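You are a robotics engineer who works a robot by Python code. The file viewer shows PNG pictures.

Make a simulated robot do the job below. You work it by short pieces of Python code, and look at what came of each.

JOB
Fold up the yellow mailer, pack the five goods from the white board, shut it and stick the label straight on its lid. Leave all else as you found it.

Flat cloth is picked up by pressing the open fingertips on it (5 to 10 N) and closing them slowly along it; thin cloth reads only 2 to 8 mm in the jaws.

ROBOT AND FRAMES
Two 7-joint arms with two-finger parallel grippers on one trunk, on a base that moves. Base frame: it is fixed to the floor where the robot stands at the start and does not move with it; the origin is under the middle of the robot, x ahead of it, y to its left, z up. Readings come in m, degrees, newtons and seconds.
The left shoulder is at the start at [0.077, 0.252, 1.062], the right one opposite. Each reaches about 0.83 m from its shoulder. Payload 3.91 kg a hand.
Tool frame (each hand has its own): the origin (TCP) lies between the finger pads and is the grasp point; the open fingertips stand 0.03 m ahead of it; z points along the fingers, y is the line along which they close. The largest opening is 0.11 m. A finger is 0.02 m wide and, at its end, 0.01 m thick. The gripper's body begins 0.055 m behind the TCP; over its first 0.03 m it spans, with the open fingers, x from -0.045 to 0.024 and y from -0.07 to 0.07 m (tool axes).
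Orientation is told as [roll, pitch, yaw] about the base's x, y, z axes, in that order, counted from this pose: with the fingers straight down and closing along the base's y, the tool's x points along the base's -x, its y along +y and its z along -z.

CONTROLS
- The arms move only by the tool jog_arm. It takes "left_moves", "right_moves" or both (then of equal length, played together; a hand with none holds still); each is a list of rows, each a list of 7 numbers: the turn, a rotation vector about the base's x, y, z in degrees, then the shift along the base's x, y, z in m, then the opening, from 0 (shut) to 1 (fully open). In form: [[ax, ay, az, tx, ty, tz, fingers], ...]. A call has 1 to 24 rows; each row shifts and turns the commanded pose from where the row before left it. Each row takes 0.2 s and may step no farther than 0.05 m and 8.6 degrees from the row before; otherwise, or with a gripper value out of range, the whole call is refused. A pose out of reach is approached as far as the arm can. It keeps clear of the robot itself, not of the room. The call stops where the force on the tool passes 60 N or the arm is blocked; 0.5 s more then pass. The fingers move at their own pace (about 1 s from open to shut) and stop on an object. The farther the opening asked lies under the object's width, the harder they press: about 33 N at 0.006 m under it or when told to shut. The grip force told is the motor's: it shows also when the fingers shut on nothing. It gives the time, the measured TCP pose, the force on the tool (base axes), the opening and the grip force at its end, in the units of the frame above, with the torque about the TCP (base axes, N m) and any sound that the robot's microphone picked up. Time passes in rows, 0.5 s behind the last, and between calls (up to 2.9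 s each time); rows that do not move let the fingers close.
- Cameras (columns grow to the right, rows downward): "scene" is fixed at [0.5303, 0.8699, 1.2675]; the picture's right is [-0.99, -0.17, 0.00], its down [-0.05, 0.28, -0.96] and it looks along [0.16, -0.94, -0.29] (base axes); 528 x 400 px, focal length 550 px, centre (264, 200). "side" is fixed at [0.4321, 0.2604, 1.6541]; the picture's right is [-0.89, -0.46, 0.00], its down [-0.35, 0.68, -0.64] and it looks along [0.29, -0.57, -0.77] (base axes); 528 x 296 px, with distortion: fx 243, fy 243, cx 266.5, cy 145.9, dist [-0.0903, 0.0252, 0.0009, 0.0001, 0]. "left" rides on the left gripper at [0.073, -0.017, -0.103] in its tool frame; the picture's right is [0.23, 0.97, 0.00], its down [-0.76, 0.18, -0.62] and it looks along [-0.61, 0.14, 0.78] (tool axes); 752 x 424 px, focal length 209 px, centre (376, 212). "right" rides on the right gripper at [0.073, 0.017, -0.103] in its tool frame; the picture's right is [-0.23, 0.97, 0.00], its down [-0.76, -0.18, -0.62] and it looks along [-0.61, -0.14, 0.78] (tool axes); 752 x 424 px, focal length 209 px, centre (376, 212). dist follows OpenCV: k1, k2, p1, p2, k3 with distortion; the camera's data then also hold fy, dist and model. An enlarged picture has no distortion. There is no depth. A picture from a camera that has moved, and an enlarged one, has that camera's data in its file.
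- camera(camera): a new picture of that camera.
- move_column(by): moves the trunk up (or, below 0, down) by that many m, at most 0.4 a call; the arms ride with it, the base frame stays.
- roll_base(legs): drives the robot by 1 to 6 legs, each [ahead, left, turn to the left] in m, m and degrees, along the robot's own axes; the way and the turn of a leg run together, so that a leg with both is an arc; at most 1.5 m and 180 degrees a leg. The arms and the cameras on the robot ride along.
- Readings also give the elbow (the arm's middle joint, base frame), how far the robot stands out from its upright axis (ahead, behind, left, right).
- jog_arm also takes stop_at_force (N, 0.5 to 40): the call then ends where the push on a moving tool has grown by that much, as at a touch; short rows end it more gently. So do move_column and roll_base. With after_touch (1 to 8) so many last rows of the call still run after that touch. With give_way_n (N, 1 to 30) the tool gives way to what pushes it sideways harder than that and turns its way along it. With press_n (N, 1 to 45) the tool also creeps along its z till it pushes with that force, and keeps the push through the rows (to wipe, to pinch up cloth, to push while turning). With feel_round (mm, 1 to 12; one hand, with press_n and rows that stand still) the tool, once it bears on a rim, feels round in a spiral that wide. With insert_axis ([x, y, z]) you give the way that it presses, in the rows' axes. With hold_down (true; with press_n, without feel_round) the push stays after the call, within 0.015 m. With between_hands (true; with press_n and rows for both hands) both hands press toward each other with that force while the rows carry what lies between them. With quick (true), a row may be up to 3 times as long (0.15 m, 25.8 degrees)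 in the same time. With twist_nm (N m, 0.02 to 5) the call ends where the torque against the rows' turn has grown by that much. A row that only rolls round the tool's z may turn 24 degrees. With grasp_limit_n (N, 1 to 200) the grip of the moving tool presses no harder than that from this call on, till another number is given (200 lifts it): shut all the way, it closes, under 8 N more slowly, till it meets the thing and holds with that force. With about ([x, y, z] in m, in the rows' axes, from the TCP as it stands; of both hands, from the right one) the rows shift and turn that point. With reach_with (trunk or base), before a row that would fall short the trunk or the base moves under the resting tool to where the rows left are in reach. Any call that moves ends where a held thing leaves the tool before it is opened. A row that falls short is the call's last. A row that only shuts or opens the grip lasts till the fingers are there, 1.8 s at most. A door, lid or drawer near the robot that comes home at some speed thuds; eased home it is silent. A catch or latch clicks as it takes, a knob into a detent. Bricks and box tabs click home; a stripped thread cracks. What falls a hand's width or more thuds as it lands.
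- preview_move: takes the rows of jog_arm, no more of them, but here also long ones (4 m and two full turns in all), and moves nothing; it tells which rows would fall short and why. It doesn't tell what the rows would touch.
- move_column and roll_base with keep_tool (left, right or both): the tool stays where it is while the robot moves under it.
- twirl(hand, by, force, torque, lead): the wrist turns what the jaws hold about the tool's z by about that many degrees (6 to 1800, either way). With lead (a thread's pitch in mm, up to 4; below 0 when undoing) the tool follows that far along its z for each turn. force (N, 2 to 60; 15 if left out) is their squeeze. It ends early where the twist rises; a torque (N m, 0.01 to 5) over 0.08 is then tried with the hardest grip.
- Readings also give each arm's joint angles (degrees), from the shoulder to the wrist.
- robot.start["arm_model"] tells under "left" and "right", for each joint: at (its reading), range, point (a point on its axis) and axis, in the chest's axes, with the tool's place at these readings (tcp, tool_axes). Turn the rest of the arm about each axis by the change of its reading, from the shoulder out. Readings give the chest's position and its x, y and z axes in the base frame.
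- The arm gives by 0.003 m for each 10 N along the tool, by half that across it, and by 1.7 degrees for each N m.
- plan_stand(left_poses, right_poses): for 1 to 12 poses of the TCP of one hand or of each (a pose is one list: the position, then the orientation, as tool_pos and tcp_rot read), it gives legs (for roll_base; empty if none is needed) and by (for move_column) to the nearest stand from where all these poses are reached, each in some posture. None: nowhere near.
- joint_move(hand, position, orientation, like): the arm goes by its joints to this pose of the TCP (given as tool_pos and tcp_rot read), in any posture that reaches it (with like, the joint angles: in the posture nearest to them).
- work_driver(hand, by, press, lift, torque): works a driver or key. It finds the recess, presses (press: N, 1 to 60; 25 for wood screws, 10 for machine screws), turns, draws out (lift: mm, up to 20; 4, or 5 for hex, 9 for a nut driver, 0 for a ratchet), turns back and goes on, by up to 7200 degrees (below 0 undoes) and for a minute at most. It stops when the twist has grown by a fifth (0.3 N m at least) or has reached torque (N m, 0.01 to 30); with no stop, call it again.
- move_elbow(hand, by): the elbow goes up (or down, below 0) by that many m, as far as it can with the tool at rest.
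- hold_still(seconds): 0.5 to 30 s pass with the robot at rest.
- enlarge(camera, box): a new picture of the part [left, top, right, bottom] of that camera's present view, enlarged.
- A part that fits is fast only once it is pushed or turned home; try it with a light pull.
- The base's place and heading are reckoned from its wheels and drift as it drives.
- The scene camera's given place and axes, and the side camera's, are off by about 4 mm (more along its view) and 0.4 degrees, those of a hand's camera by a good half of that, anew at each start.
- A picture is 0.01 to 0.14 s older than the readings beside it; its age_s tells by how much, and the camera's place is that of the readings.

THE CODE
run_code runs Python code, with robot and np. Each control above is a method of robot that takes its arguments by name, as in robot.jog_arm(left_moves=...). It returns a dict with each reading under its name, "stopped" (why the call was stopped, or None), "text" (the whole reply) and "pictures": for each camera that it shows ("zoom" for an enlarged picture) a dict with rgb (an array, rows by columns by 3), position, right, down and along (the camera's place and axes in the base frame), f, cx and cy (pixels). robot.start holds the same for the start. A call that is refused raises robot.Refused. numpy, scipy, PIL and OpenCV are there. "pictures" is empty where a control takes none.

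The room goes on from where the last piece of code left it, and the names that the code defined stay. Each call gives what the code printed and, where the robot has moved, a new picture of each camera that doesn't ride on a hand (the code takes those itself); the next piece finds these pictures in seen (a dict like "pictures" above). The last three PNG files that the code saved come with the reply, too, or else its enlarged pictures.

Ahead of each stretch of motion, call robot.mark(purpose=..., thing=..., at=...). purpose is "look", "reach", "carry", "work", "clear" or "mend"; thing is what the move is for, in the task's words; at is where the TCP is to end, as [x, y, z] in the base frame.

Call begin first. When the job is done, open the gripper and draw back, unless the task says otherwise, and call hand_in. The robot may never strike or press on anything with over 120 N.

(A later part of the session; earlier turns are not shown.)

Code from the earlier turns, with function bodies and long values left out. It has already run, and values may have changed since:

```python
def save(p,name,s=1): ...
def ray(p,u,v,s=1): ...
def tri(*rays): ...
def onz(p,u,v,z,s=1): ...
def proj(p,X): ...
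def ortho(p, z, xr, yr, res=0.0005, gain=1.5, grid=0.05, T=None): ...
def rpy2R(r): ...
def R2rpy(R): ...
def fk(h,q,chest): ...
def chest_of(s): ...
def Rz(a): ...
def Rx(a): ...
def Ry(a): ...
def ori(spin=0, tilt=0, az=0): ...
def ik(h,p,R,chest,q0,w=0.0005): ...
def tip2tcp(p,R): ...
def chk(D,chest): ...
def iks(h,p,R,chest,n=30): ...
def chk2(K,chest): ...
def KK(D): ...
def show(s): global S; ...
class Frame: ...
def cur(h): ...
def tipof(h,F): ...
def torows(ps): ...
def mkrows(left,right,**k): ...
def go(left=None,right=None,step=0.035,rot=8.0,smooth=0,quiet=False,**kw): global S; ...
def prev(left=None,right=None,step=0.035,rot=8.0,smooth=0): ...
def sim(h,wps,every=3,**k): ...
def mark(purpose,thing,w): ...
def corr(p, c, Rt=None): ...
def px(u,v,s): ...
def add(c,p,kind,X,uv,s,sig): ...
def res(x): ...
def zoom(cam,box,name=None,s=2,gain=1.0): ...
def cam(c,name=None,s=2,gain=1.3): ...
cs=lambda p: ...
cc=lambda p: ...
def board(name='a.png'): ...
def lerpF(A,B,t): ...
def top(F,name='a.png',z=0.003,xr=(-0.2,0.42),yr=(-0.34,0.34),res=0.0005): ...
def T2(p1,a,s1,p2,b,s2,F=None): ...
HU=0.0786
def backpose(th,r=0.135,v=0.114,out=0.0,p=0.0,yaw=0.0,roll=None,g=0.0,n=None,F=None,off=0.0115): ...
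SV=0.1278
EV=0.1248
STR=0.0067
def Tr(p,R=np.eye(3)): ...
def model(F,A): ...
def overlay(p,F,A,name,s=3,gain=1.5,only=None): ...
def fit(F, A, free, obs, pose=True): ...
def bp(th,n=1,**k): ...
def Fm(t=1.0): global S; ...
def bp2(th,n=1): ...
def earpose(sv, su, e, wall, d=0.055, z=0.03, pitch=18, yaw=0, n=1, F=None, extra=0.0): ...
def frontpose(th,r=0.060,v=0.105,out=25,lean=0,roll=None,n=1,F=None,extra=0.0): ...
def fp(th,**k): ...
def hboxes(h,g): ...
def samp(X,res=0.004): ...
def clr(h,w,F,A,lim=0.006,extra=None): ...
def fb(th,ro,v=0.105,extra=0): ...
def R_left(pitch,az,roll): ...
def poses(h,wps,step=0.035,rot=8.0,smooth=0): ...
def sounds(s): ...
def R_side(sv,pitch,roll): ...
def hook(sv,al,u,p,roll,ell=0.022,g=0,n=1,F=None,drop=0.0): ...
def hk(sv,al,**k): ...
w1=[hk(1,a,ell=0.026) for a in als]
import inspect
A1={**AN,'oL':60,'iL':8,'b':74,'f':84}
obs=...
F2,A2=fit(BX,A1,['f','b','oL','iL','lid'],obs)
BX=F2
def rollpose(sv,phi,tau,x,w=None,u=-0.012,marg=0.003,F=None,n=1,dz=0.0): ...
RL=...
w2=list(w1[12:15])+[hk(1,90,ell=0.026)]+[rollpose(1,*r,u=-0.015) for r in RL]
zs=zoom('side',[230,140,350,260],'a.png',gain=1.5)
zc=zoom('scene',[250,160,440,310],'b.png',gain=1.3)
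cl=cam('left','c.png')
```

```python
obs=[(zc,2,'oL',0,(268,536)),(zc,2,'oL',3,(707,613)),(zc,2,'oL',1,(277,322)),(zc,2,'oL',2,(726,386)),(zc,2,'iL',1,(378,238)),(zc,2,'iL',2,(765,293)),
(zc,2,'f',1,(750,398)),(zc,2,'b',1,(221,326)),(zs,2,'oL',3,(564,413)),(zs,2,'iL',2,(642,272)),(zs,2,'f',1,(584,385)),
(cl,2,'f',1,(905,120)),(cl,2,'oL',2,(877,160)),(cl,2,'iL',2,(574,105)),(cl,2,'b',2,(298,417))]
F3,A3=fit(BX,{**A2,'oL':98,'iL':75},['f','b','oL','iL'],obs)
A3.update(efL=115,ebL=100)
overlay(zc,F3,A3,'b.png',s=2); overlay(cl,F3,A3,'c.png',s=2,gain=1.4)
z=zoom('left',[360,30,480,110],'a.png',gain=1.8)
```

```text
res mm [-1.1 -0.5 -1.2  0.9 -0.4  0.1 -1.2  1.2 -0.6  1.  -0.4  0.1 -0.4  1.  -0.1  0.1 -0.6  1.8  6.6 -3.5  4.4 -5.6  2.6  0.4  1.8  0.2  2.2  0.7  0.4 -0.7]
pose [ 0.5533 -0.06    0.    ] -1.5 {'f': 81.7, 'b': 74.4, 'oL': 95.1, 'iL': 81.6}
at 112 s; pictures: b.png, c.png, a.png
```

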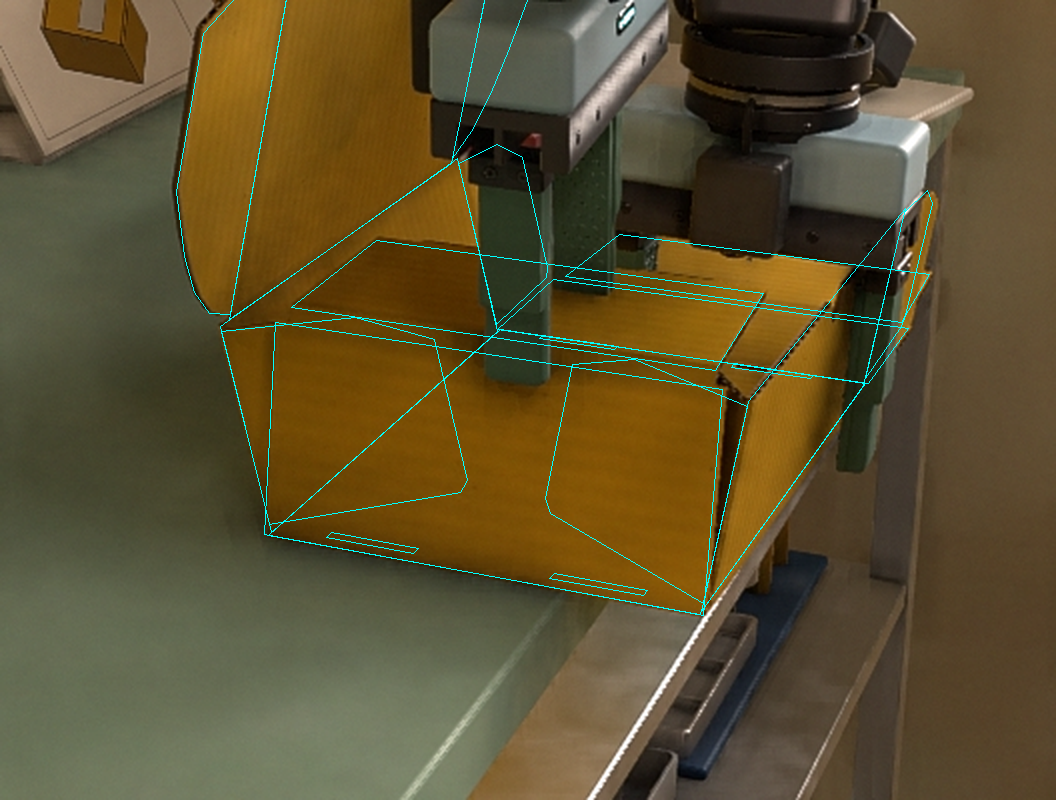

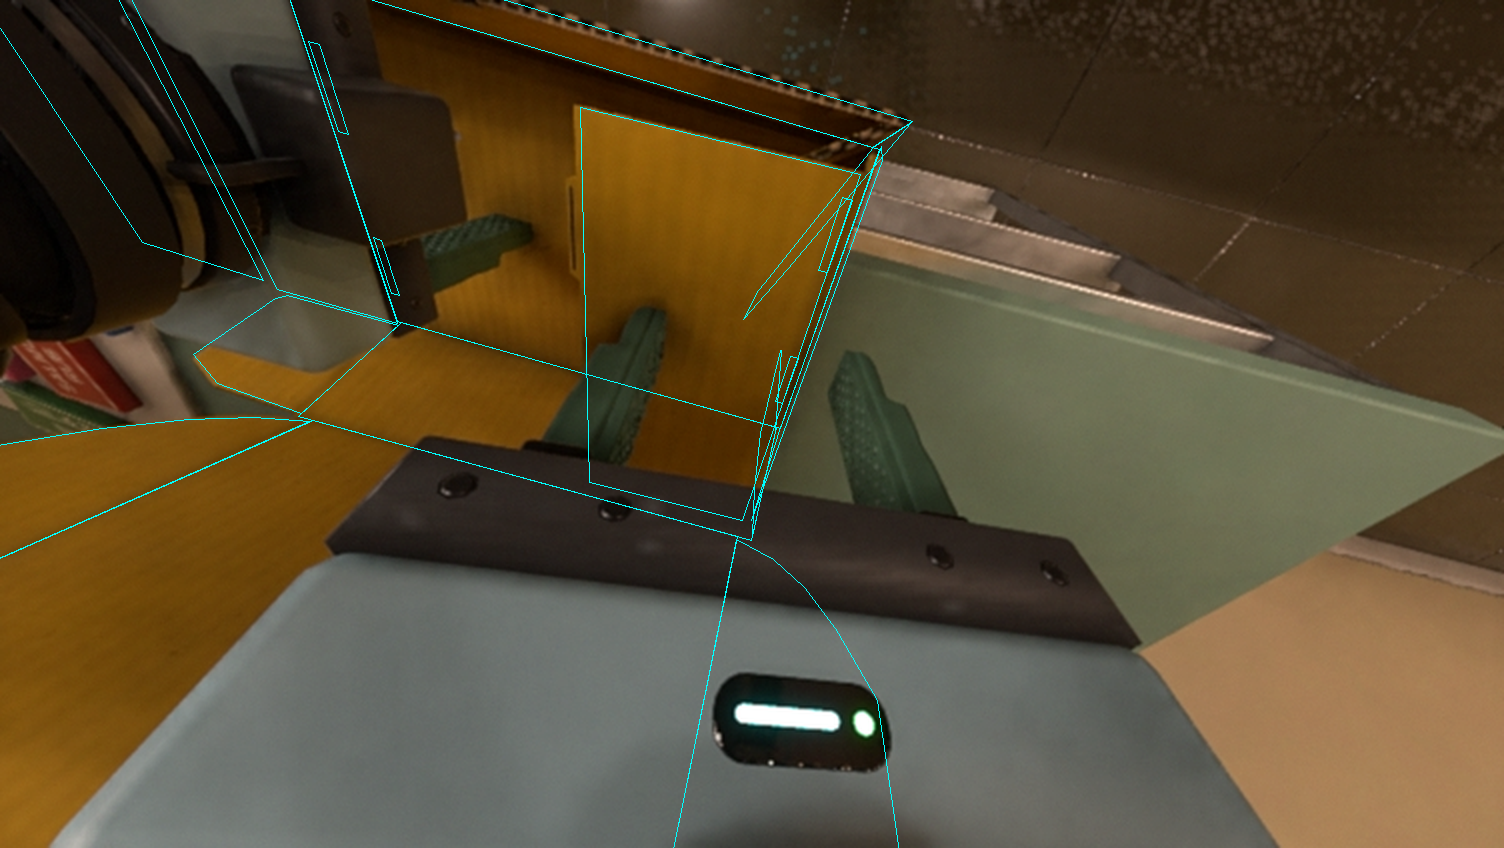

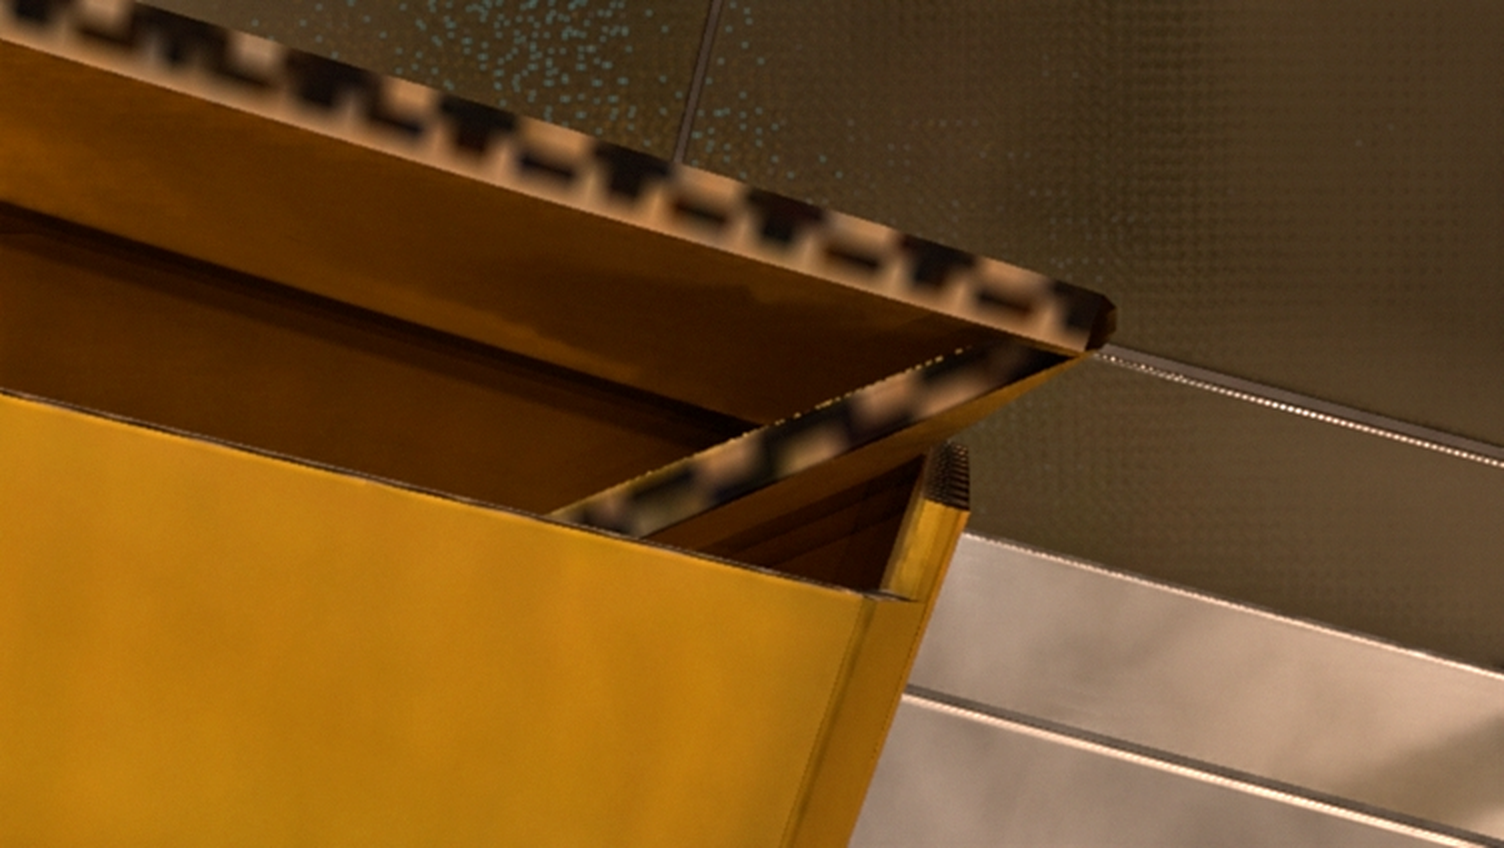

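```python
BX=F3; AN={**A3,'efL':135,'ebL':110}
def fing(su,u,v,z,w,tilt,n=1,F=None):
    # pose from the centre of one fingertip (su: +1 rear finger, -1 front finger), spin 90
    return (F or BX).pose((u-su*(w/2+0.005),v,z),ori(90,tilt,90),w/0.11,n)
def earR(su,e,wall,z,w,tilt,d=0.055,zc=None):
    t=np.radians(e); uc=su*(HU+(zc or z)/np.tan(np.radians(wall)))
    nn=np.array([su*np.cos(t),-np.sin(t)]); h=0.0015+0.005*abs(nn[0])+0.01*abs(nn[1])
    c=np.array([uc,-EV])+d*np.array([-su*np.sin(t),-np.cos(t)])+h*nn
    return fing(su,c[0],c[1],z,w,tilt)
W=0.0792
wf=[fing(-1,-0.094,-0.06,0.03,W,4),fing(-1,-0.096,-0.10,0.04,W,10),fing(-1,-0.096,-0.14,0.04,W,16),fing(-1,-0.095,-0.172,0.04,W,20)]
EF=[(15,86),(35,88),(55,88),(75,85),(95,80),(115,76),(135,74),(152,73),(165,73)]
wf+=[earR(-1,e,wl,0.04,W,np.interp(e,[0,90,165],[20,18,12])) for e,wl in EF]
for w,(e,wl) in zip(wf,[(0,82)]*4+EF):
    print(e,BX.l(w[0]+0.03*w[1][:,2]),clr('right',w,BX,{**AN,'f':wl,'efR':e},0.008))
sim('right',wf)
W2=0.10
wb=[fing(-1,-0.05,-0.085,0.07,0.09,14),fing(-1,-0.035,-0.12,0.097,W2,20),fing(1,0.08,-0.17,0.10,W2,27,n=None),fing(1,0.10,-0.212,0.085,W2,32),fing(1,0.116,-0.21,0.06,W2,32),fing(1,0.112,-0.183,0.045,W2,32)]
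EB=[(15,75),(35,75),(55,75),(75,75),(95,74),(115,74),(135,74),(152,74),(165,74)]
wb+=[earR(1,e,wl,0.04,W2,np.interp(e,[0,60,165],[32,26,10])) for e,wl in EB]
print()
for w,(e,wl) in zip(wb,[(0,74)]*6+EB):
    print(e,BX.l(w[0]+0.03*w[1][:,2]),clr('right',w,BX,{**AN,'f':74,'efR':85,'ebR':e},0.010))
sim('right',wf+wb,every=4)
```

```text
0 [-0.0494 -0.06    0.03  ] tip+/f 1, root+/f -2
0 [-0.0514 -0.1     0.04  ] tip+/f 2, root+/f 0, root+/efR 6
0 [-0.0514 -0.14    0.04  ] tip+/f 7, tip+/efR 2, root+/efR 0
0 [-0.0504 -0.172   0.04  ] tip+/efR 1, root+/efR -0
15 [-0.0312 -0.1802  0.04  ] tip+/efR 0, root+/efR 1
35 [-0.0131 -0.1764  0.04  ] tip+/efR 1, root+/efR 4
55 [ 0.0025 -0.1666  0.04  ] tip+/efR 1, root+/efR 6
75 [ 0.0124 -0.1511  0.04  ] tip+/efR 1, root+/efR 7, body/wR 6
95 [ 0.0148 -0.1319  0.04  ] tip+/efR 1, root+/efR 8, body/wR 4
115 [ 0.0112 -0.113   0.04  ] tip+/efR 1, root+/efR 6, body/wR 7
135 [ 0.002  -0.0945  0.04  ] tip+/efR 0, root+/efR 4
152 [-0.011  -0.0812  0.04  ] tip+/efR 0, root+/efR 3
165 [-0.0234 -0.074   0.04  ] tip+/efR 0, root+/efR 2
0 [107.  23. -96. 119.  78. -85.   8.] e 0.000 0.0 el [ 0.5  -0.4   0.25] wr [ 0.5  -0.1   0.22]
3 [106.  54. -89. 132.  85. -73. -11.] e 0.000 0.0 el [ 0.4  -0.55  0.26] wr [ 0.5  -0.26  0.25]
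6 [105.  60. -88. 125.  90. -70. -25.] e 0.000 0.0 el [ 0.38 -0.57  0.26] wr [ 0.53 -0.31  0.25]
9 [106.  50. -88. 118.  89. -72. -21.] e 0.000 0.0 el [ 0.42 -0.53  0.26] wr [ 0.56 -0.26  0.25]
12 [108.  40. -90. 120.  85. -76.  -8.] e 0.000 0.0 el [ 0.46 -0.49  0.26] wr [ 0.54 -0.19  0.25]
13 [108.  38. -91. 122.  84. -77.  -4.] e 0.000 0.0 el [ 0.47 -0.48  0.26] wr [ 0.53 -0.18  0.26]

0 [ 0.    -0.085  0.07 ] 
0 [ 0.02  -0.12   0.097] tip+/efR 9, root-/lid 4, body/lid 8, tip-/wR 10, root-/wR -3, carr-/wR -7, body/wR -7
0 [ 0.025 -0.17   0.1  ] tip-/wR 5, root-/wR -5, carr-/wR 5, body/wR -0
0 [ 0.045 -0.212  0.085] 
0 [ 0.061 -0.21   0.06 ] 
0 [ 0.057 -0.183  0.045] tip-/ebR 9
15 [ 0.0287 -0.1802  0.04  ] tip-/ebR -2, root-/ebR -3
35 [ 0.0121 -0.1764  0.04  ] tip-/ebR 1, root-/ebR 2
55 [-0.0035 -0.1666  0.04  ] tip-/ebR 2, root-/ebR 7
75 [-0.0156 -0.1511  0.04  ] tip-/ebR 2, root-/ebR 9
95 [-0.0208 -0.1319  0.04  ] tip+/f 8, tip+/efR -4, root+/efR 3, tip-/ebR 1, root-/ebR 9
115 [-0.0201 -0.113   0.04  ] tip+/f 7, root+/f 8, tip+/efR -4, root+/efR -9, tip-/ebR 1, root-/ebR 7
135 [-0.0124 -0.0945  0.04  ] root+/efR 9, tip-/ebR 0, root-/ebR 4
152 [-0.0001 -0.0812  0.04  ] tip-/ebR -0, root-/ebR 2
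165 [ 0.0122 -0.074   0.04  ] tip-/ebR -0, root-/ebR 1, carr-/lid 6, body/lid 6, wrist/flap 2, body/wR 7
0 [107.  23. -96. 119.  78. -85.   8.] e 0.000 0.0 el [ 0.5  -0.4   0.25] wr [ 0.5  -0.1   0.22]
4 [104.  63. -88. 133.  88. -69. -20.] e 0.000 0.0 el [ 0.36 -0.58  0.26] wr [ 0.5  -0.31  0.25]
8 [106.  53. -88. 119.  90. -71. -24.] e 0.000 0.0 el [ 0.41 -0.55  0.26] wr [ 0.56 -0.28  0.25]
12 [108.  40. -90. 120.  85. -76.  -8.] e 0.000 0.0 el [ 0.46 -0.49  0.26] wr [ 0.54 -0.19  0.25]
16 [110.  49. -83. 118.  96. -76. -20.] e 0.000 0.0 el [ 0.43 -0.53  0.28] wr [ 0.57 -0.26  0.3 ]
20 [103.  65. -79. 111. 108. -68. -47.] e 0.000 0.0 el [ 0.35 -0.59  0.27] wr [ 0.59 -0.39  0.27]
24 [100.  62. -83. 119.  97. -63. -36.] e 0.000 0.0 el [ 0.36 -0.58  0.25] wr [ 0.56 -0.34  0.23]
28 [104.  49. -87. 125.  85. -73. -13.] e 0.000 0.0 el [ 0.43 -0.53  0.25] wr [ 0.53 -0.24  0.25]
31 [108.  35. -89. 114.  85. -80. -10.] e 0.000 0.0 el [ 0.47 -0.47  0.26] wr [ 0.56 -0.17  0.26]
at 112 s; pictures: none, as the robot has not moved
```

```python
def fing(su,u,v,z,w,tilt,lean=0,n=1,F=None):
    R=Ry(-lean)@ori(90,tilt,90); yv=Ry(-lean)@np.array([1,0,0.])
    return (F or BX).pose(np.array([u,v,z])-su*(w/2+0.005)*yv,R,w/0.11,n)
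def earR(su,e,wall,z,w,tilt,lean=0,d=0.055,zc=None):
    t=np.radians(e); uc=su*(HU+(zc or z)/np.tan(np.radians(wall)))
    nn=np.array([su*np.cos(t),-np.sin(t)]); h=0.0015+0.005*abs(nn[0])+0.01*abs(nn[1])
    c=np.array([uc,-EV])+d*np.array([-su*np.sin(t),-np.cos(t)])+h*nn
    return fing(su,c[0],c[1],z,w,tilt,lean)
W=0.0792
wf=[fing(-1,-0.095,-0.06,0.03,W,4),fing(-1,-0.098,-0.10,0.04,W,10),fing(-1,-0.098,-0.14,0.04,W,16),fing(-1,-0.096,-0.172,0.04,0.07,20)]
EF=[(15,86,.056),(35,88,.042),(55,88,.028),(75,85,.014),(95,80,0),(115,76,0),(135,74,0),(152,73,0),(166,73,0)]
wf+=[earR(-1,e,wl,0.04,w_,np.interp(e,[0,90,165],[20,18,12])) for e,wl,w_ in EF]
for w,(e,wl,_) in zip(wf,[(0,82,0)]*4+EF):
    print(e,BX.l(w[0]+0.03*w[1][:,2]),clr('right',w,BX,{**AN,'f':wl,'efR':e},0.008))
wb=[fing(-1,-0.05,-0.085,0.07,0,14),fing(-1,-0.025,-0.12,0.097,0,19),fing(1,0.02,-0.155,0.095,0,25),fing(1,0.05,-0.19,0.085,0,31),fing(1,0.082,-0.215,0.07,0,34),fing(1,0.118,-0.214,0.055,0,35),fing(1,0.122,-0.185,0.045,0,35)]
EB=[(15,75,0,0),(35,75,0,3),(55,75,0,9),(75,75,0,14),(95,74,0,16),(115,74,0,18),(135,74,0.015,18),(152,74,0.035,18),(166,74,0.05,18)]
wb+=[earR(1,e,wl,0.04,w_,np.interp(e,[0,60,165],[35,28,10]),ln,zc=np.interp(e,[0,90],[0.07,0.04])) for e,wl,w_,ln in EB]
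print()
for w,(e,wl,*_) in zip(wb,[(0,74)]*7+EB):
    print(e,BX.l(w[0]+0.03*w[1][:,2]),clr('right',w,BX,{**AN,'f':74,'efR':85,'ebR':e},0.010))
sim('right',wf+wb,every=4)
```

```text
0 [-0.0504 -0.06    0.03  ] tip+/f 2, root+/f -1
0 [-0.0534 -0.1     0.04  ] tip+/f 4, root+/f 2, root+/efR 7
0 [-0.0534 -0.14    0.04  ] tip+/efR 4, root+/efR 2
0 [-0.056 -0.172  0.04 ] tip+/efR 2, root+/efR 1
15 [-0.0428 -0.1802  0.04  ] tip+/efR 0, root+/efR 1
35 [-0.0317 -0.1764  0.04  ] tip+/efR 1, root+/efR 4
55 [-0.0231 -0.1666  0.04  ] tip+/efR 1, root+/efR 6
75 [-0.0202 -0.1511  0.04  ] tip+/efR 1, root+/efR 7, tip-/efR -3, root-/efR 3
95 [-0.0248 -0.1319  0.04  ] tip+/efR 1, root+/efR 8, tip-/efR 1
115 [-0.0284 -0.113   0.04  ] tip+/efR 1, root+/efR 6, tip-/efR 4
135 [-0.0376 -0.0945  0.04  ] tip+/efR 0, root+/efR 4, tip-/efR 6
152 [-0.0506 -0.0812  0.04  ] tip+/efR 0, root+/efR 3, tip-/efR 8
166 [-0.064  -0.0736  0.04  ] tip+/efR 0, root+/efR 2

0 [-0.045 -0.085  0.07 ] 
0 [-0.02  -0.12   0.097] 
0 [ 0.015 -0.155  0.095] body/wR 0
0 [ 0.045 -0.19   0.085] 
0 [ 0.077 -0.215  0.07 ] 
0 [ 0.113 -0.214  0.055] tip+/ebR 9
0 [ 0.117 -0.185  0.045] tip+/ebR 9, root+/ebR 7
15 [ 0.0854 -0.1802  0.04  ] tip+/ebR -4, root+/ebR -6, tip-/ebR 4, root-/ebR 3, sbox/wR 10
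35 [ 0.067  -0.1764  0.0397] tip+/ebR -2, root+/ebR -5, tip-/ebR 4, root-/ebR 6, sbox/wR 4
55 [ 0.0497 -0.1666  0.0392] tip+/ebR -1, root+/ebR 0, tip-/ebR 3, root-/ebR 7, body/wR 4
75 [ 0.0359 -0.1511  0.0388] tip+/ebR -1, root+/ebR 7, tip-/ebR 1, root-/ebR 9
95 [ 0.0294 -0.1319  0.0386] tip+/ebR 2, tip-/ebR 1
115 [ 0.0301 -0.113   0.0385] tip+/ebR 4, tip-/ebR 1
135 [ 0.0307 -0.0945  0.0361] body/efR 5, tip-/ebR 1
152 [ 0.0335 -0.0812  0.033 ] body/efR 6, tip-/ebR 1
166 [ 0.0397 -0.0736  0.0307] tip-/ebR 1, root-/ebR 10
0 [107.  23. -96. 119.  78. -85.   8.] e 0.000 0.0 el [ 0.5  -0.4   0.25] wr [ 0.5  -0.1   0.22]
4 [104.  64. -88. 134.  87. -69. -19.] e 0.000 0.0 el [ 0.36 -0.59  0.26] wr [ 0.49 -0.31  0.25]
8 [105.  56. -88. 126.  88. -71. -19.] e 0.000 0.0 el [ 0.4  -0.56  0.26] wr [ 0.53 -0.28  0.25]
12 [107.  41. -90. 128.  83. -76.  -1.] e 0.000 0.0 el [ 0.46 -0.5   0.26] wr [ 0.5  -0.19  0.25]
16 [110.  51. -83. 126.  94. -76. -14.] e 0.000 0.0 el [ 0.42 -0.54  0.28] wr [ 0.53 -0.25  0.3 ]
20 [103.  62. -79. 112. 105. -68. -42.] e 0.000 0.0 el [ 0.37 -0.58  0.26] wr [ 0.59 -0.36  0.27]
24 [ 99.  56. -81. 101. 105. -64. -50.] e 0.000 0.0 el [ 0.39 -0.56  0.24] wr [ 0.63 -0.36  0.22]
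28 [100.  55. -84. 127.  70. -64. -18.] e 0.000 0.0 el [ 0.4  -0.56  0.24] wr [ 0.52 -0.27  0.23]
32 [103.  37. -88. 122.  62. -79.  -3.] e 0.000 0.0 el [ 0.47 -0.47  0.24] wr [ 0.52 -0.17  0.24]
at 112 s; pictures: none, as the robot has not moved
```

```python
COMP={'right':True}
mark('work','yellow mailer',wf[-1]); go(right=wf); COMP={}
print(tipof('left',BX),tipof('right',BX))
zs=zoom('side',[230,120,370,260],'a.png',gain=1.5); zc=zoom('scene',[250,160,440,310],None,gain=1.3); cl=cam('left',None)
overlay(zc,BX,{**AN,'efR':165},'b.png',s=2); overlay(cl,BX,{**AN,'efR':165},'c.png',s=2,gain=1.4)
```

```text
t 115.9 stopped: None
l pos [0.5343, -0.1014, 0.9703] rot [-8.3, -0.2, -17.0] F [-0.6, 1.8, 16.4] M [-0.5, 0.24, -0.02] w 0.0627 g 0.6 q [ 131.   33. -108.  118.  -81.   67. -100.] el [0.55 0.22 1.23]
r pos [0.4339, -0.2639, 0.9286] rot [1.9, -12.1, 73.4] F [0.4, 0.0, 1.4] M [0.01, 0.0, 0.02] w 0.0 g 26.1 q [106.  39. -90. 128.  83. -78.   1.] el [ 0.32 -0.59  1.12]
[-0.014   0.1004  0.0811] [-0.0636 -0.0737  0.0398]
at 116 s; pictures: scene, side, a.png, b.png, c.png
```

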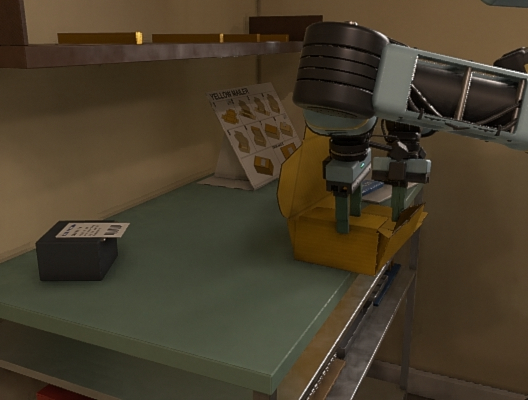

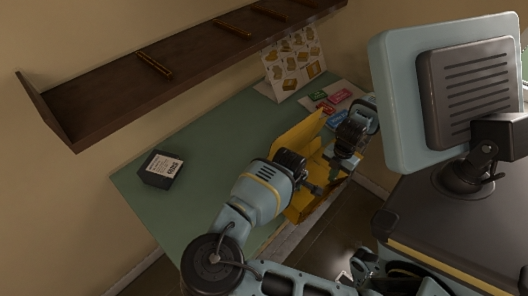

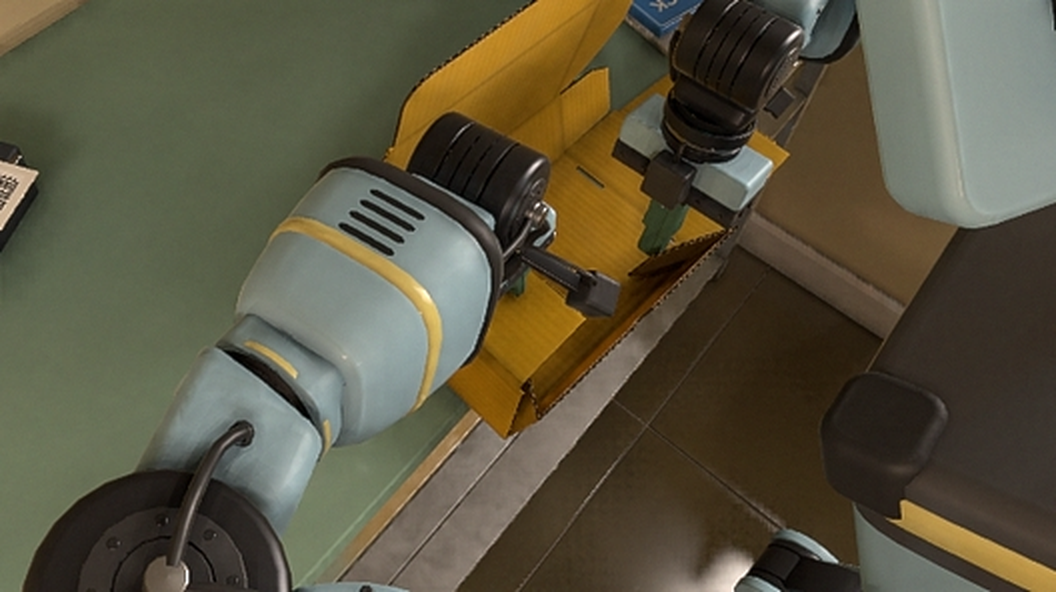

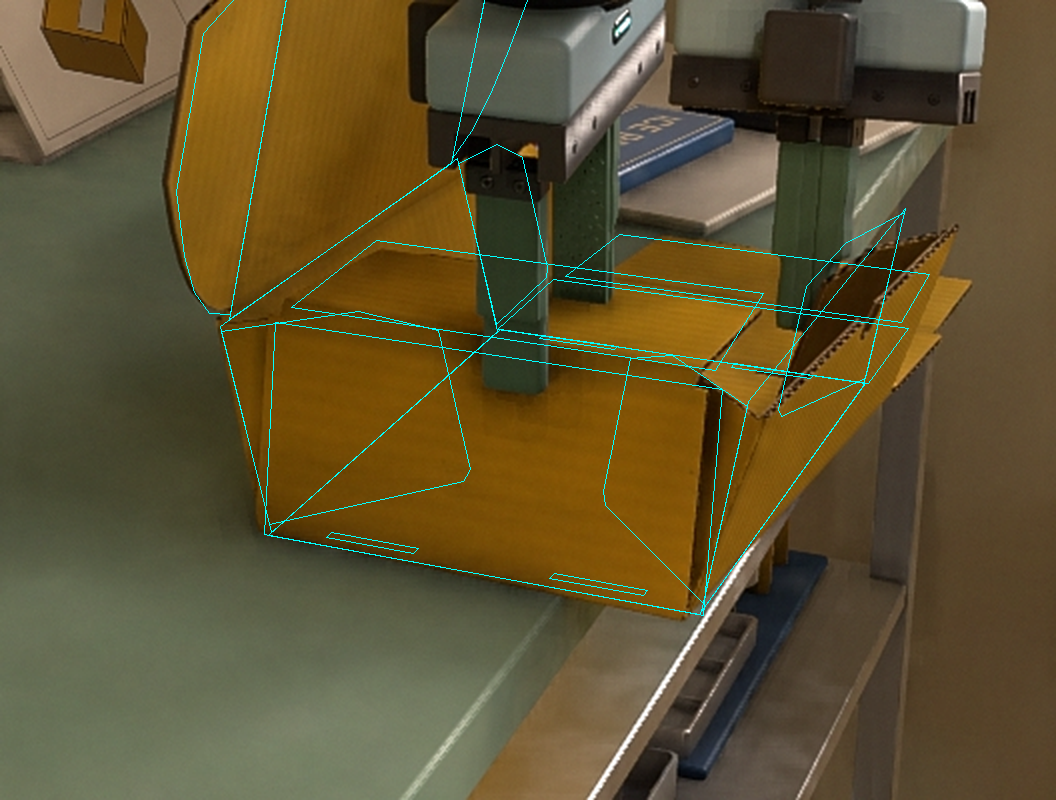

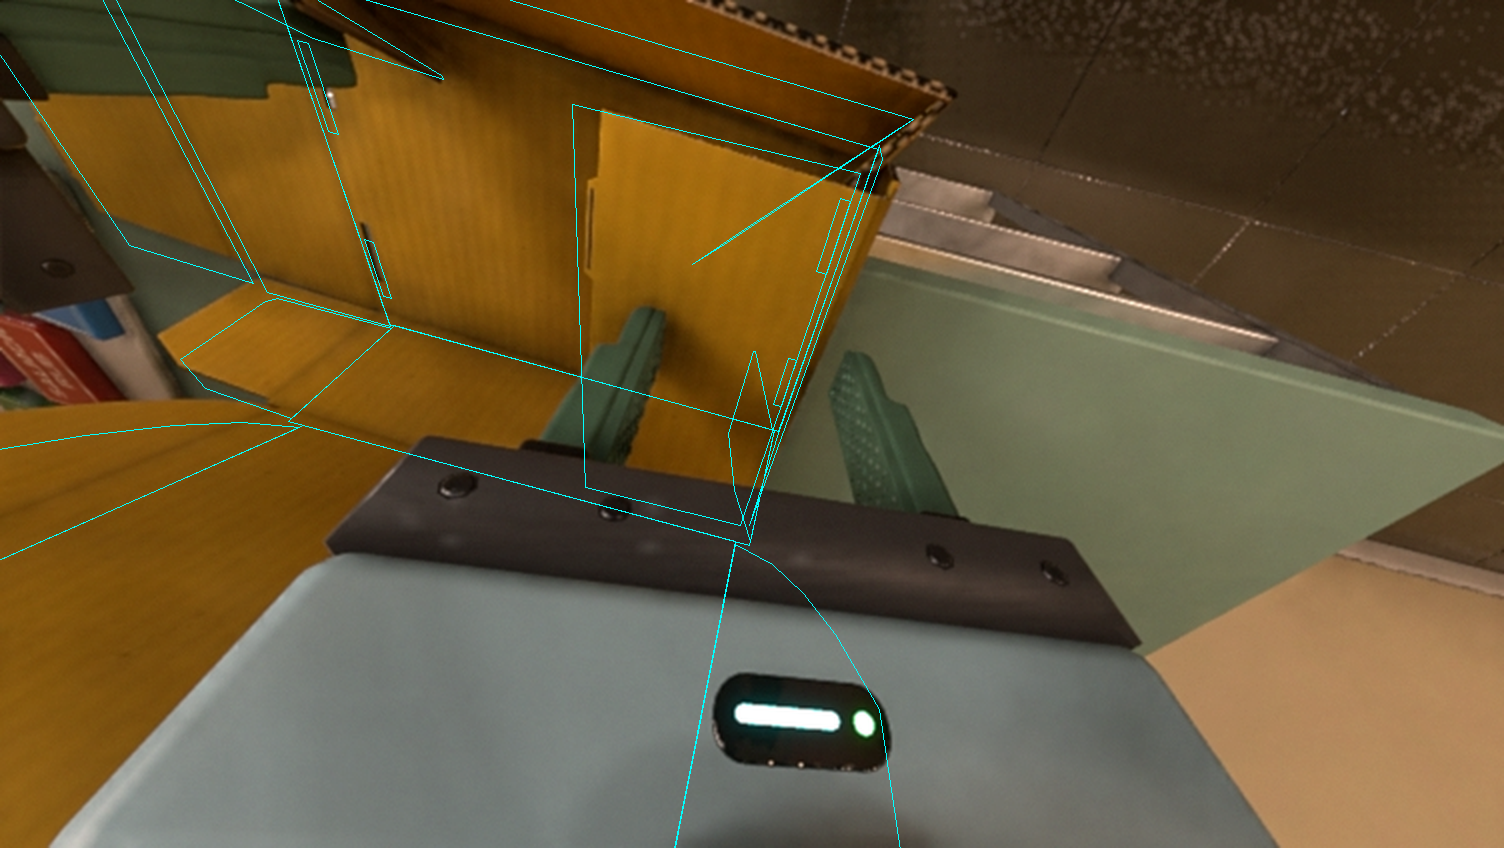

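```python
obs=[(zc,2,'oL',0,(254,532)),(zc,2,'oL',3,(683,620)),(zc,2,'oL',1,(266,321)),(zc,2,'oL',2,(702,390)),(zc,2,'iL',1,(382,250)),(zc,2,'iL',2,(762,307)),
(zc,2,'f',1,(762,416)),(zc,2,'f',2,(957,228)),(zc,2,'b',1,(218,326)),(zc,2,'iR',2,(970,282)),(zs,2,'oL',3,(505,436)),(zs,2,'iL',2,(585,320)),(zs,2,'f',1,(540,418)),(zs,2,'f',2,(730,233)),(zs,2,'iR',2,(789,154)),(zs,2,'b',2,(561,93)),
(cl,2,'f',1,(953,94)),(cl,2,'iL',2,(601,110)),(cl,2,'b',2,(268,402)),(cl,2,'b',3,(372,312)),(zs,2,'efR',1,(628,274)),(cl,2,'efR',1,(441,55))]
F3,A3=fit(BX,{**AN,'efR':160},['f','b','oL','iL','efR'],obs)
overlay(zc,F3,A3,'b.png',s=2); overlay(cl,F3,A3,'c.png',s=2,gain=1.4); overlay(zs,F3,A3,'a.png',s=2)
```

```text
res mm [ 0.9 -1.9 -0.2 -0.8  0.4 -1.6 -0.2  0.7 -0.9 -0.2 -1.4  0.9  0.5  0.7  0.6 -0.8 -0.6 -2.7  1.3  0.8  0.4  1.8 -0.  -1.1 -0.3  0.7  6.8 -5.5  0.8  1.2 -2.
 -0.3 -2.2  0.  -0.4  1.  -1.6 -0.2  8.3 -2.7  4.7  5.7 -0.5  4.8]
pose [ 0.5511 -0.0601  0.    ] -5.09 {'f': 72.4, 'b': 75.1, 'oL': 94.4, 'iL': 85.7, 'efR': 163.0}
at 116 s; pictures: b.png, c.png, a.png
```

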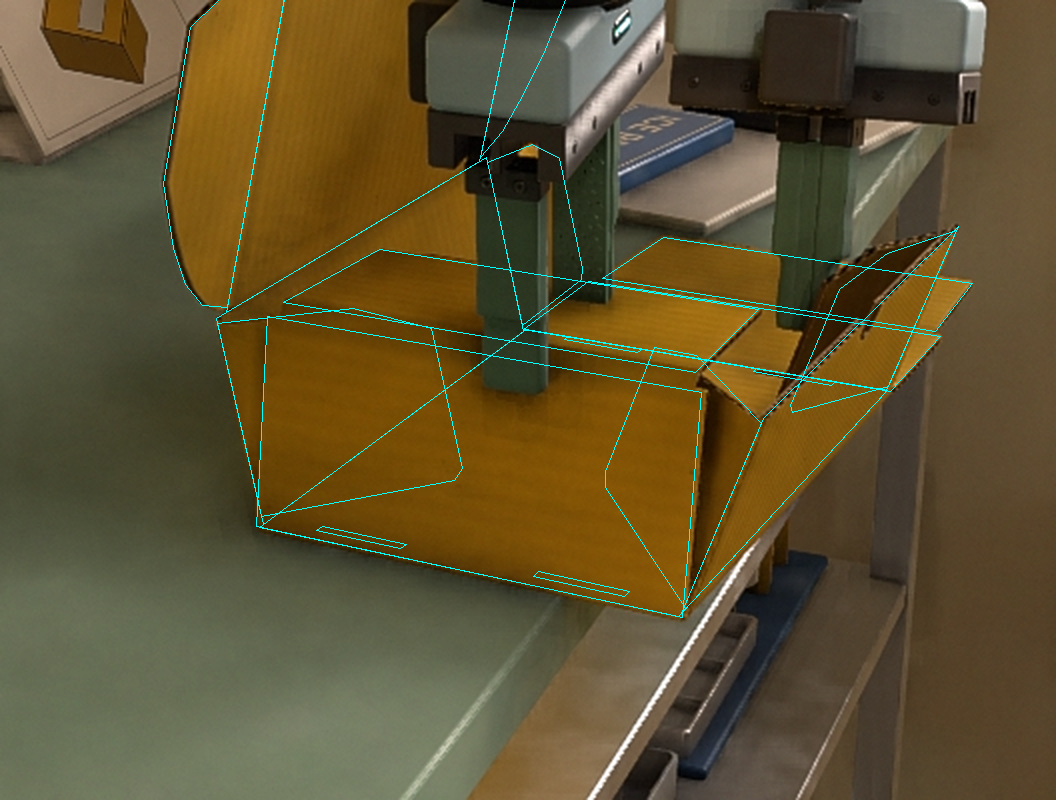

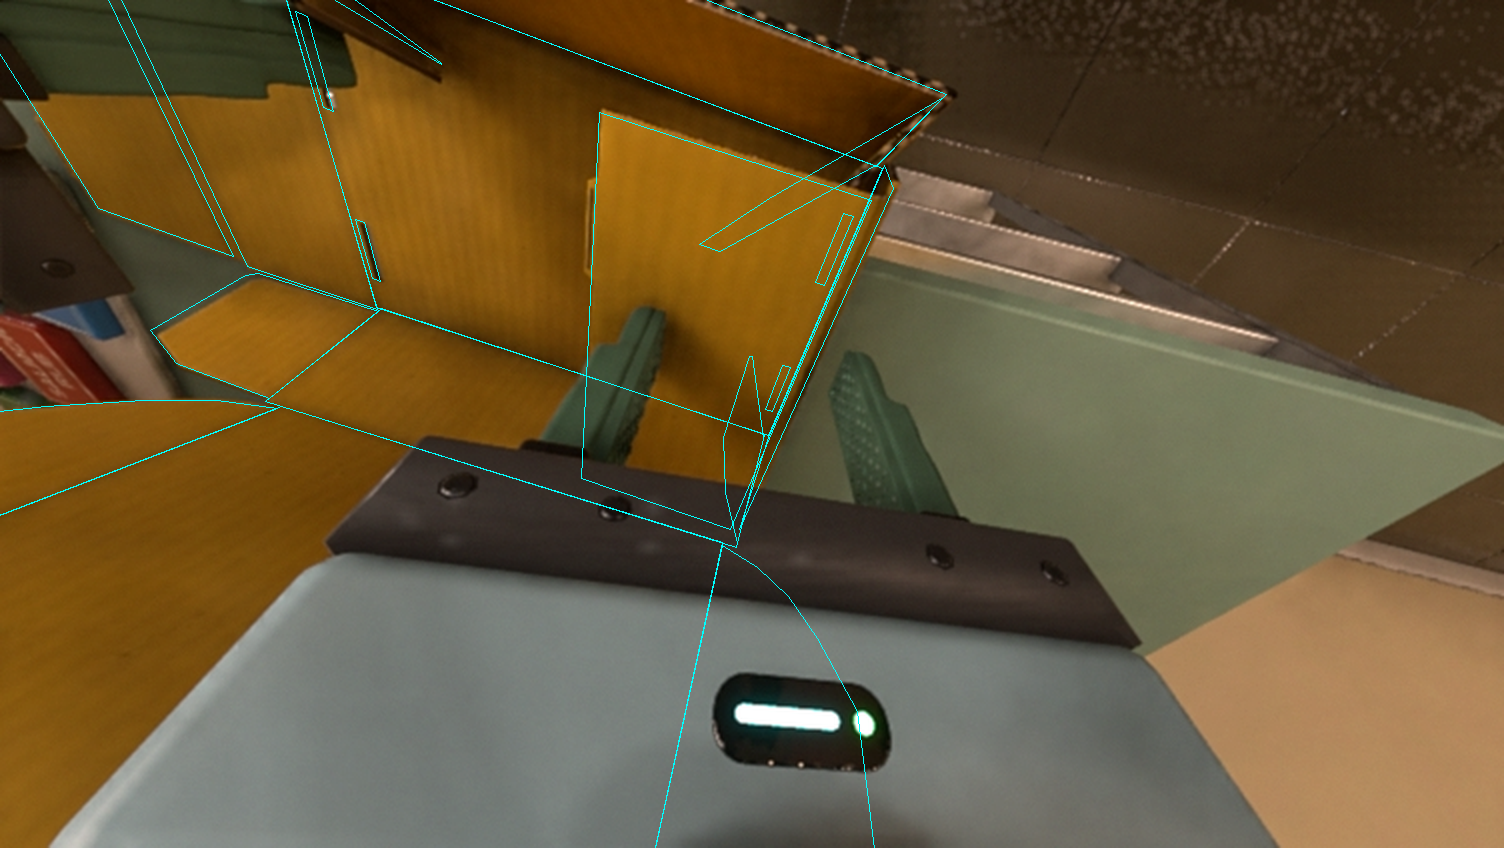

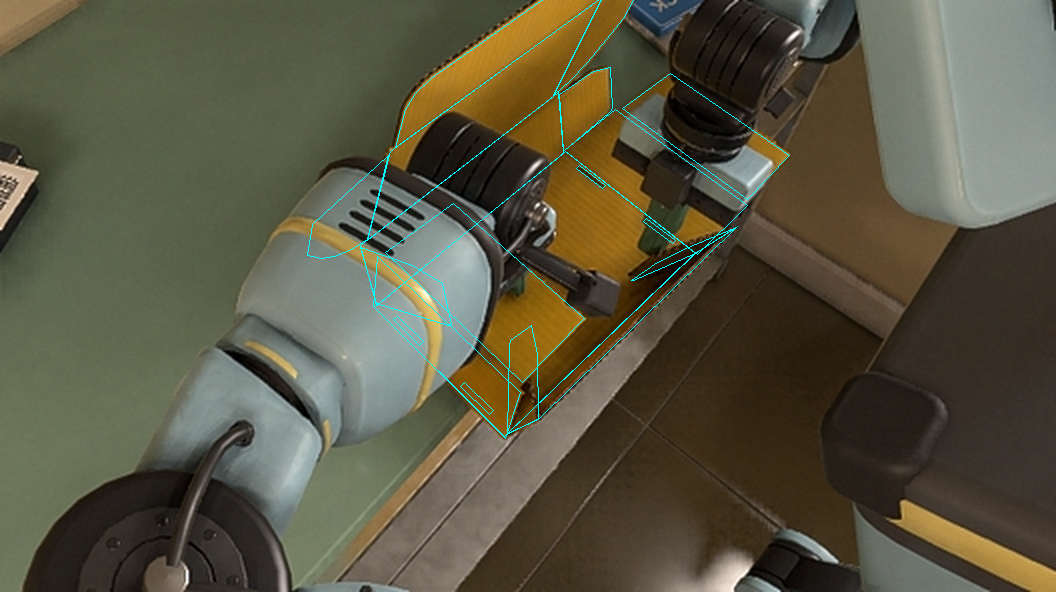

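```python
BX=F3; AN={**A3,'efL':110,'efR':84}
wb=[fing(-1,-0.045,-0.085,0.07,0,14),fing(-1,-0.025,-0.122,0.095,0,20),fing(1,0.016,-0.158,0.092,0,27),fing(1,0.05,-0.192,0.082,0,32),fing(1,0.082,-0.215,0.068,0,34),fing(1,0.118,-0.214,0.055,0,35),fing(1,0.12,-0.185,0.045,0,35),fing(1,0.103,-0.181,0.041,0,34)]
EB=[(22,75,0,0),(38,75,0,3),(55,75,0,9),(75,75,0,14),(95,75,0,16),(115,75,0,18),(135,75,0.015,18),(152,75,0.035,18),(165,75,0.05,18)]
wb+=[earR(1,e,wl,0.04,w_,np.interp(e,[0,60,165],[35,28,10]),ln,zc=np.interp(e,[0,90],[0.07,0.04])) for e,wl,w_,ln in EB]
for w,(e,wl,*_) in zip(wb[:8],[(0,74)]*8):
    print(e,clr('right',w,BX,{**AN,'ebR':e},0.006))
mark('work','yellow mailer',wb[-1]); go(right=wb)
print(tipof('left',BX),tipof('right',BX))
zs=zoom('side',[230,120,370,260],None,gain=1.5); zc=zoom('scene',[250,160,440,310],None,gain=1.3); cl=cam('left',None)
A={**AN,'ebR':162}
overlay(zs,BX,A,'a.png',s=2);overlay(zc,BX,A,'b.png',s=2); overlay(cl,BX,A,'c.png',s=2,gain=1.4)
```

```text
0 
0 
0 body/wR 2
0 
0 
0 
0 root+/ebR 5
0 tip+/ebR -6, root+/ebR -2, tip-/ebR 1, root-/ebR 1
t 120.3 stopped: None
l pos [0.5339, -0.1023, 0.9681] rot [-8.2, -0.2, -17.1] F [1.3, 2.6, 13.4] M [-0.46, 0.16, -0.06] w 0.0624 g 0.1 q [ 130.   33. -109.  118.  -81.   67. -100.] el [0.55 0.22 1.23]
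r pos [0.5133, -0.2887, 0.9182] rot [-18.2, -9.8, 72.7] F [-1.3, 1.1, -0.4] M [0.0, 0.03, 0.03] w 0.05 g 0.1 q [104.  37. -90. 124.  61. -80.   2.] el [ 0.33 -0.58  1.1 ]
[-0.0181  0.0987  0.0789] [ 0.0369 -0.0734  0.0306]
at 120 s; pictures: scene, side, a.png, b.png, c.png
```

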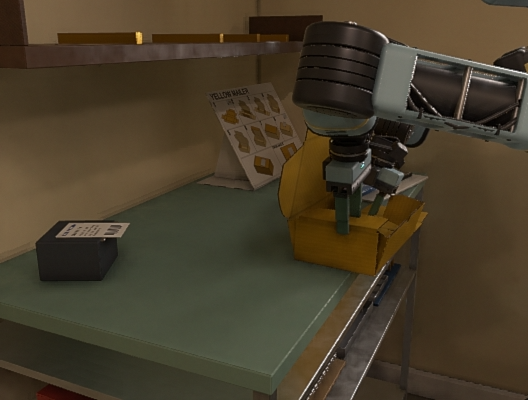

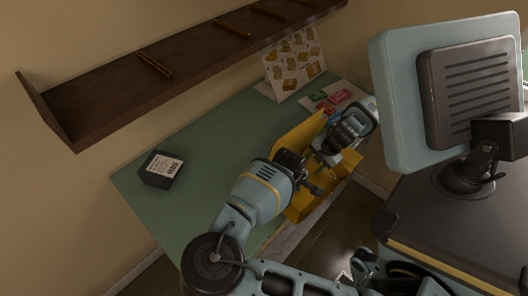

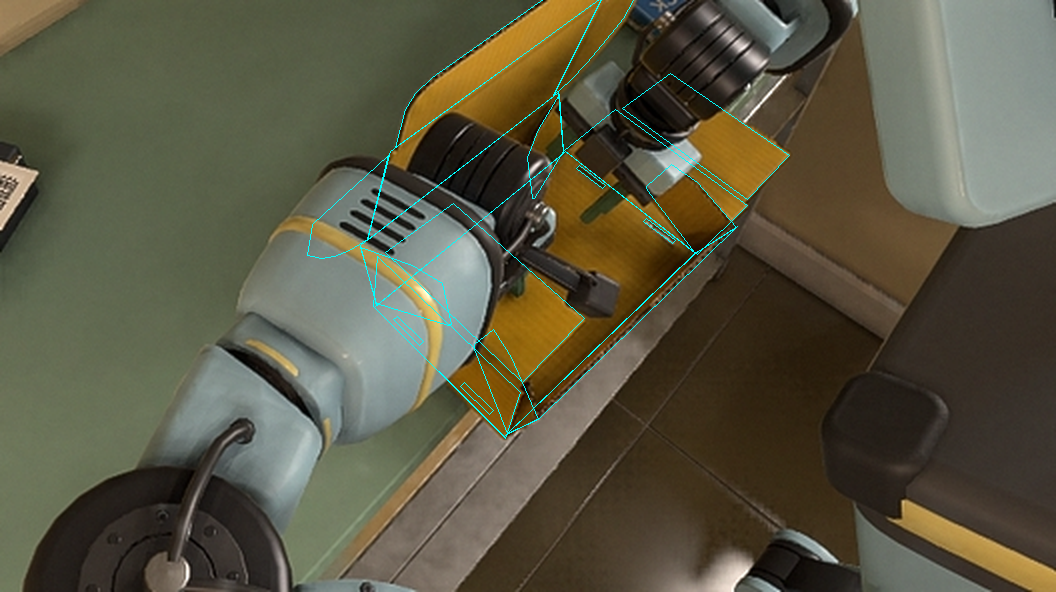

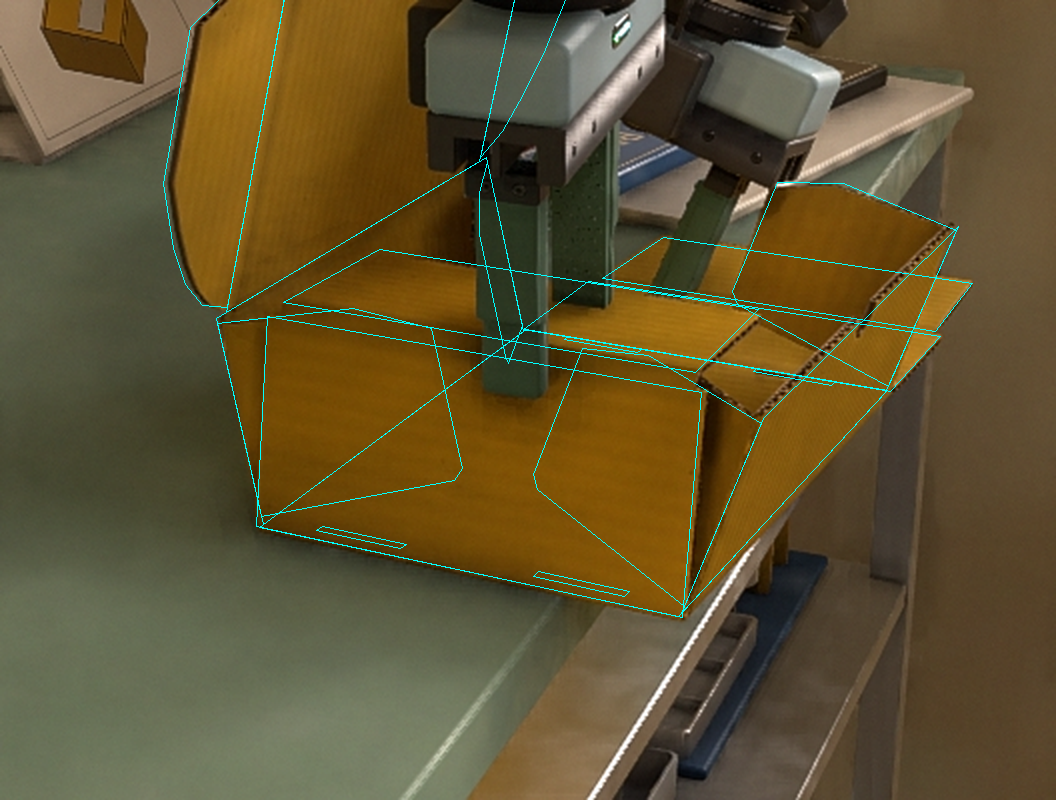

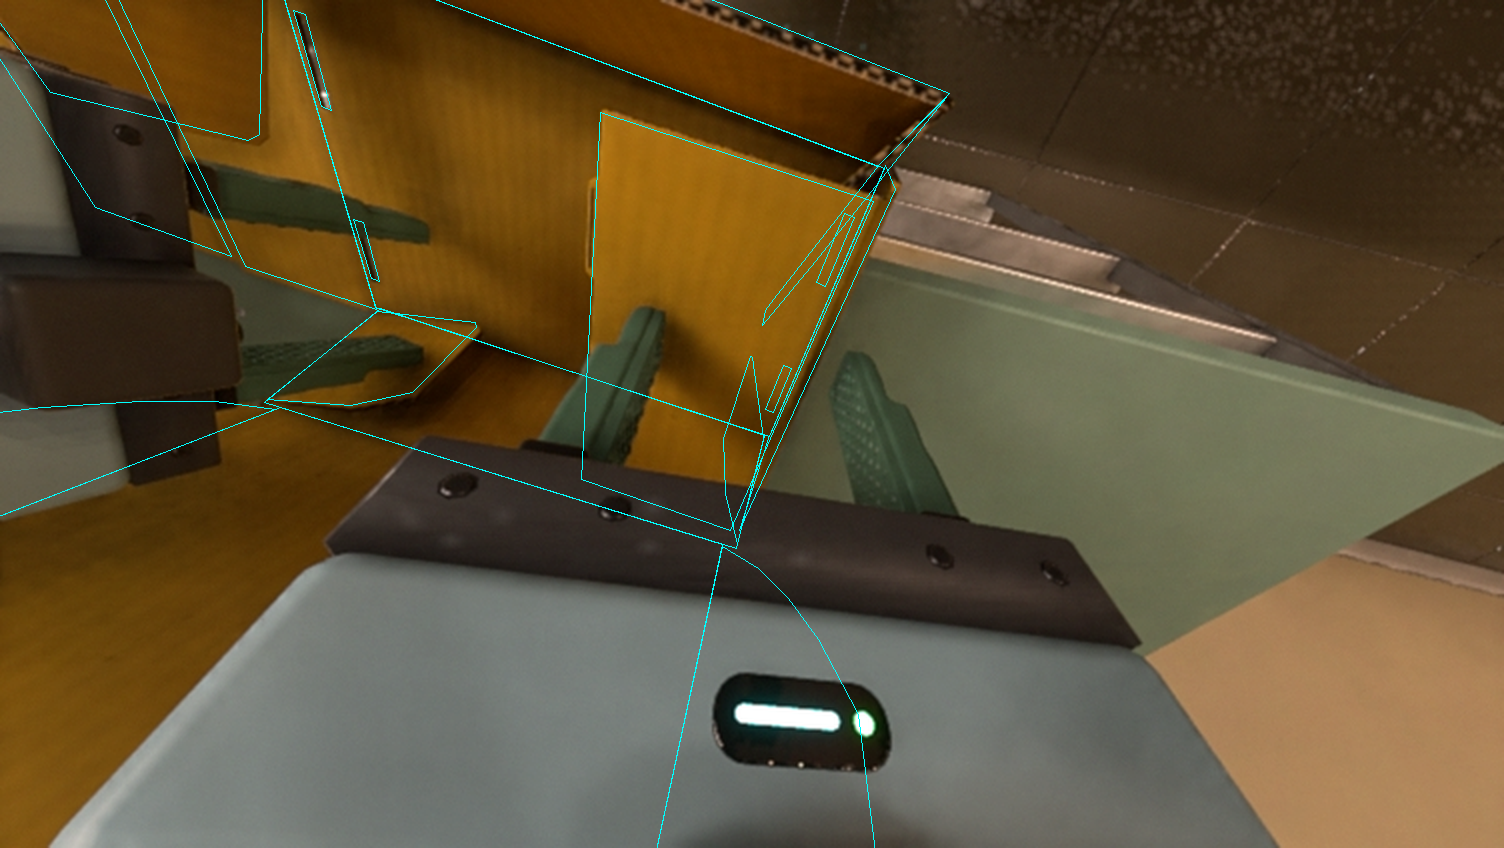

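```python
AN.update(f=73.5,b=76,ebR=84,iL=88)
wh=[fing(1,0.052,-0.083,0.066,0.06,8,14),fing(1,0.045,-0.105,0.094,0.08,4,6),BX.pose((-0.002,-0.130,0.094),ori(90,0,0),0.098/0.11,2)]
for w in wh: print(clr('right',w,BX,AN,0.006))
mark('reach','yellow mailer',wh[-1]); go(right=wh)
print(tipof('left',BX),tipof('right',BX))
zs=zoom('side',[230,120,370,260],None,gain=1.5); zc=zoom('scene',[250,160,440,310],None,gain=1.3); cr=cam('right',None)
overlay(zs,BX,AN,'a.png',s=2);overlay(zc,BX,AN,'b.png',s=2); overlay(cr,BX,AN,'c.png',s=2,gain=1.4)
```

```text
body/flap 5
t 121.8 stopped: None
l pos [0.5339, -0.1022, 0.9678] rot [-8.0, -0.2, -16.9] F [-0.3, 1.7, 13.5] M [-0.43, 0.19, -0.04] w 0.0623 g 0.2 q [ 130.   33. -109.  118.  -82.   67. -100.] el [0.55 0.22 1.23]
r pos [0.469, -0.3253, 0.9845] rot [0.2, 0.3, 69.3] F [-0.1, -1.1, -0.8] M [-0.01, 0.01, 0.01] w 0.0976 g 0.1 q [112.  39. -84. 121.  90. -95.  -3.] el [ 0.32 -0.59  1.15]
[-0.0181  0.0989  0.0786] [-0.0009 -0.1288  0.095 ]
at 122 s; pictures: scene, side, a.png, b.png, c.png
```

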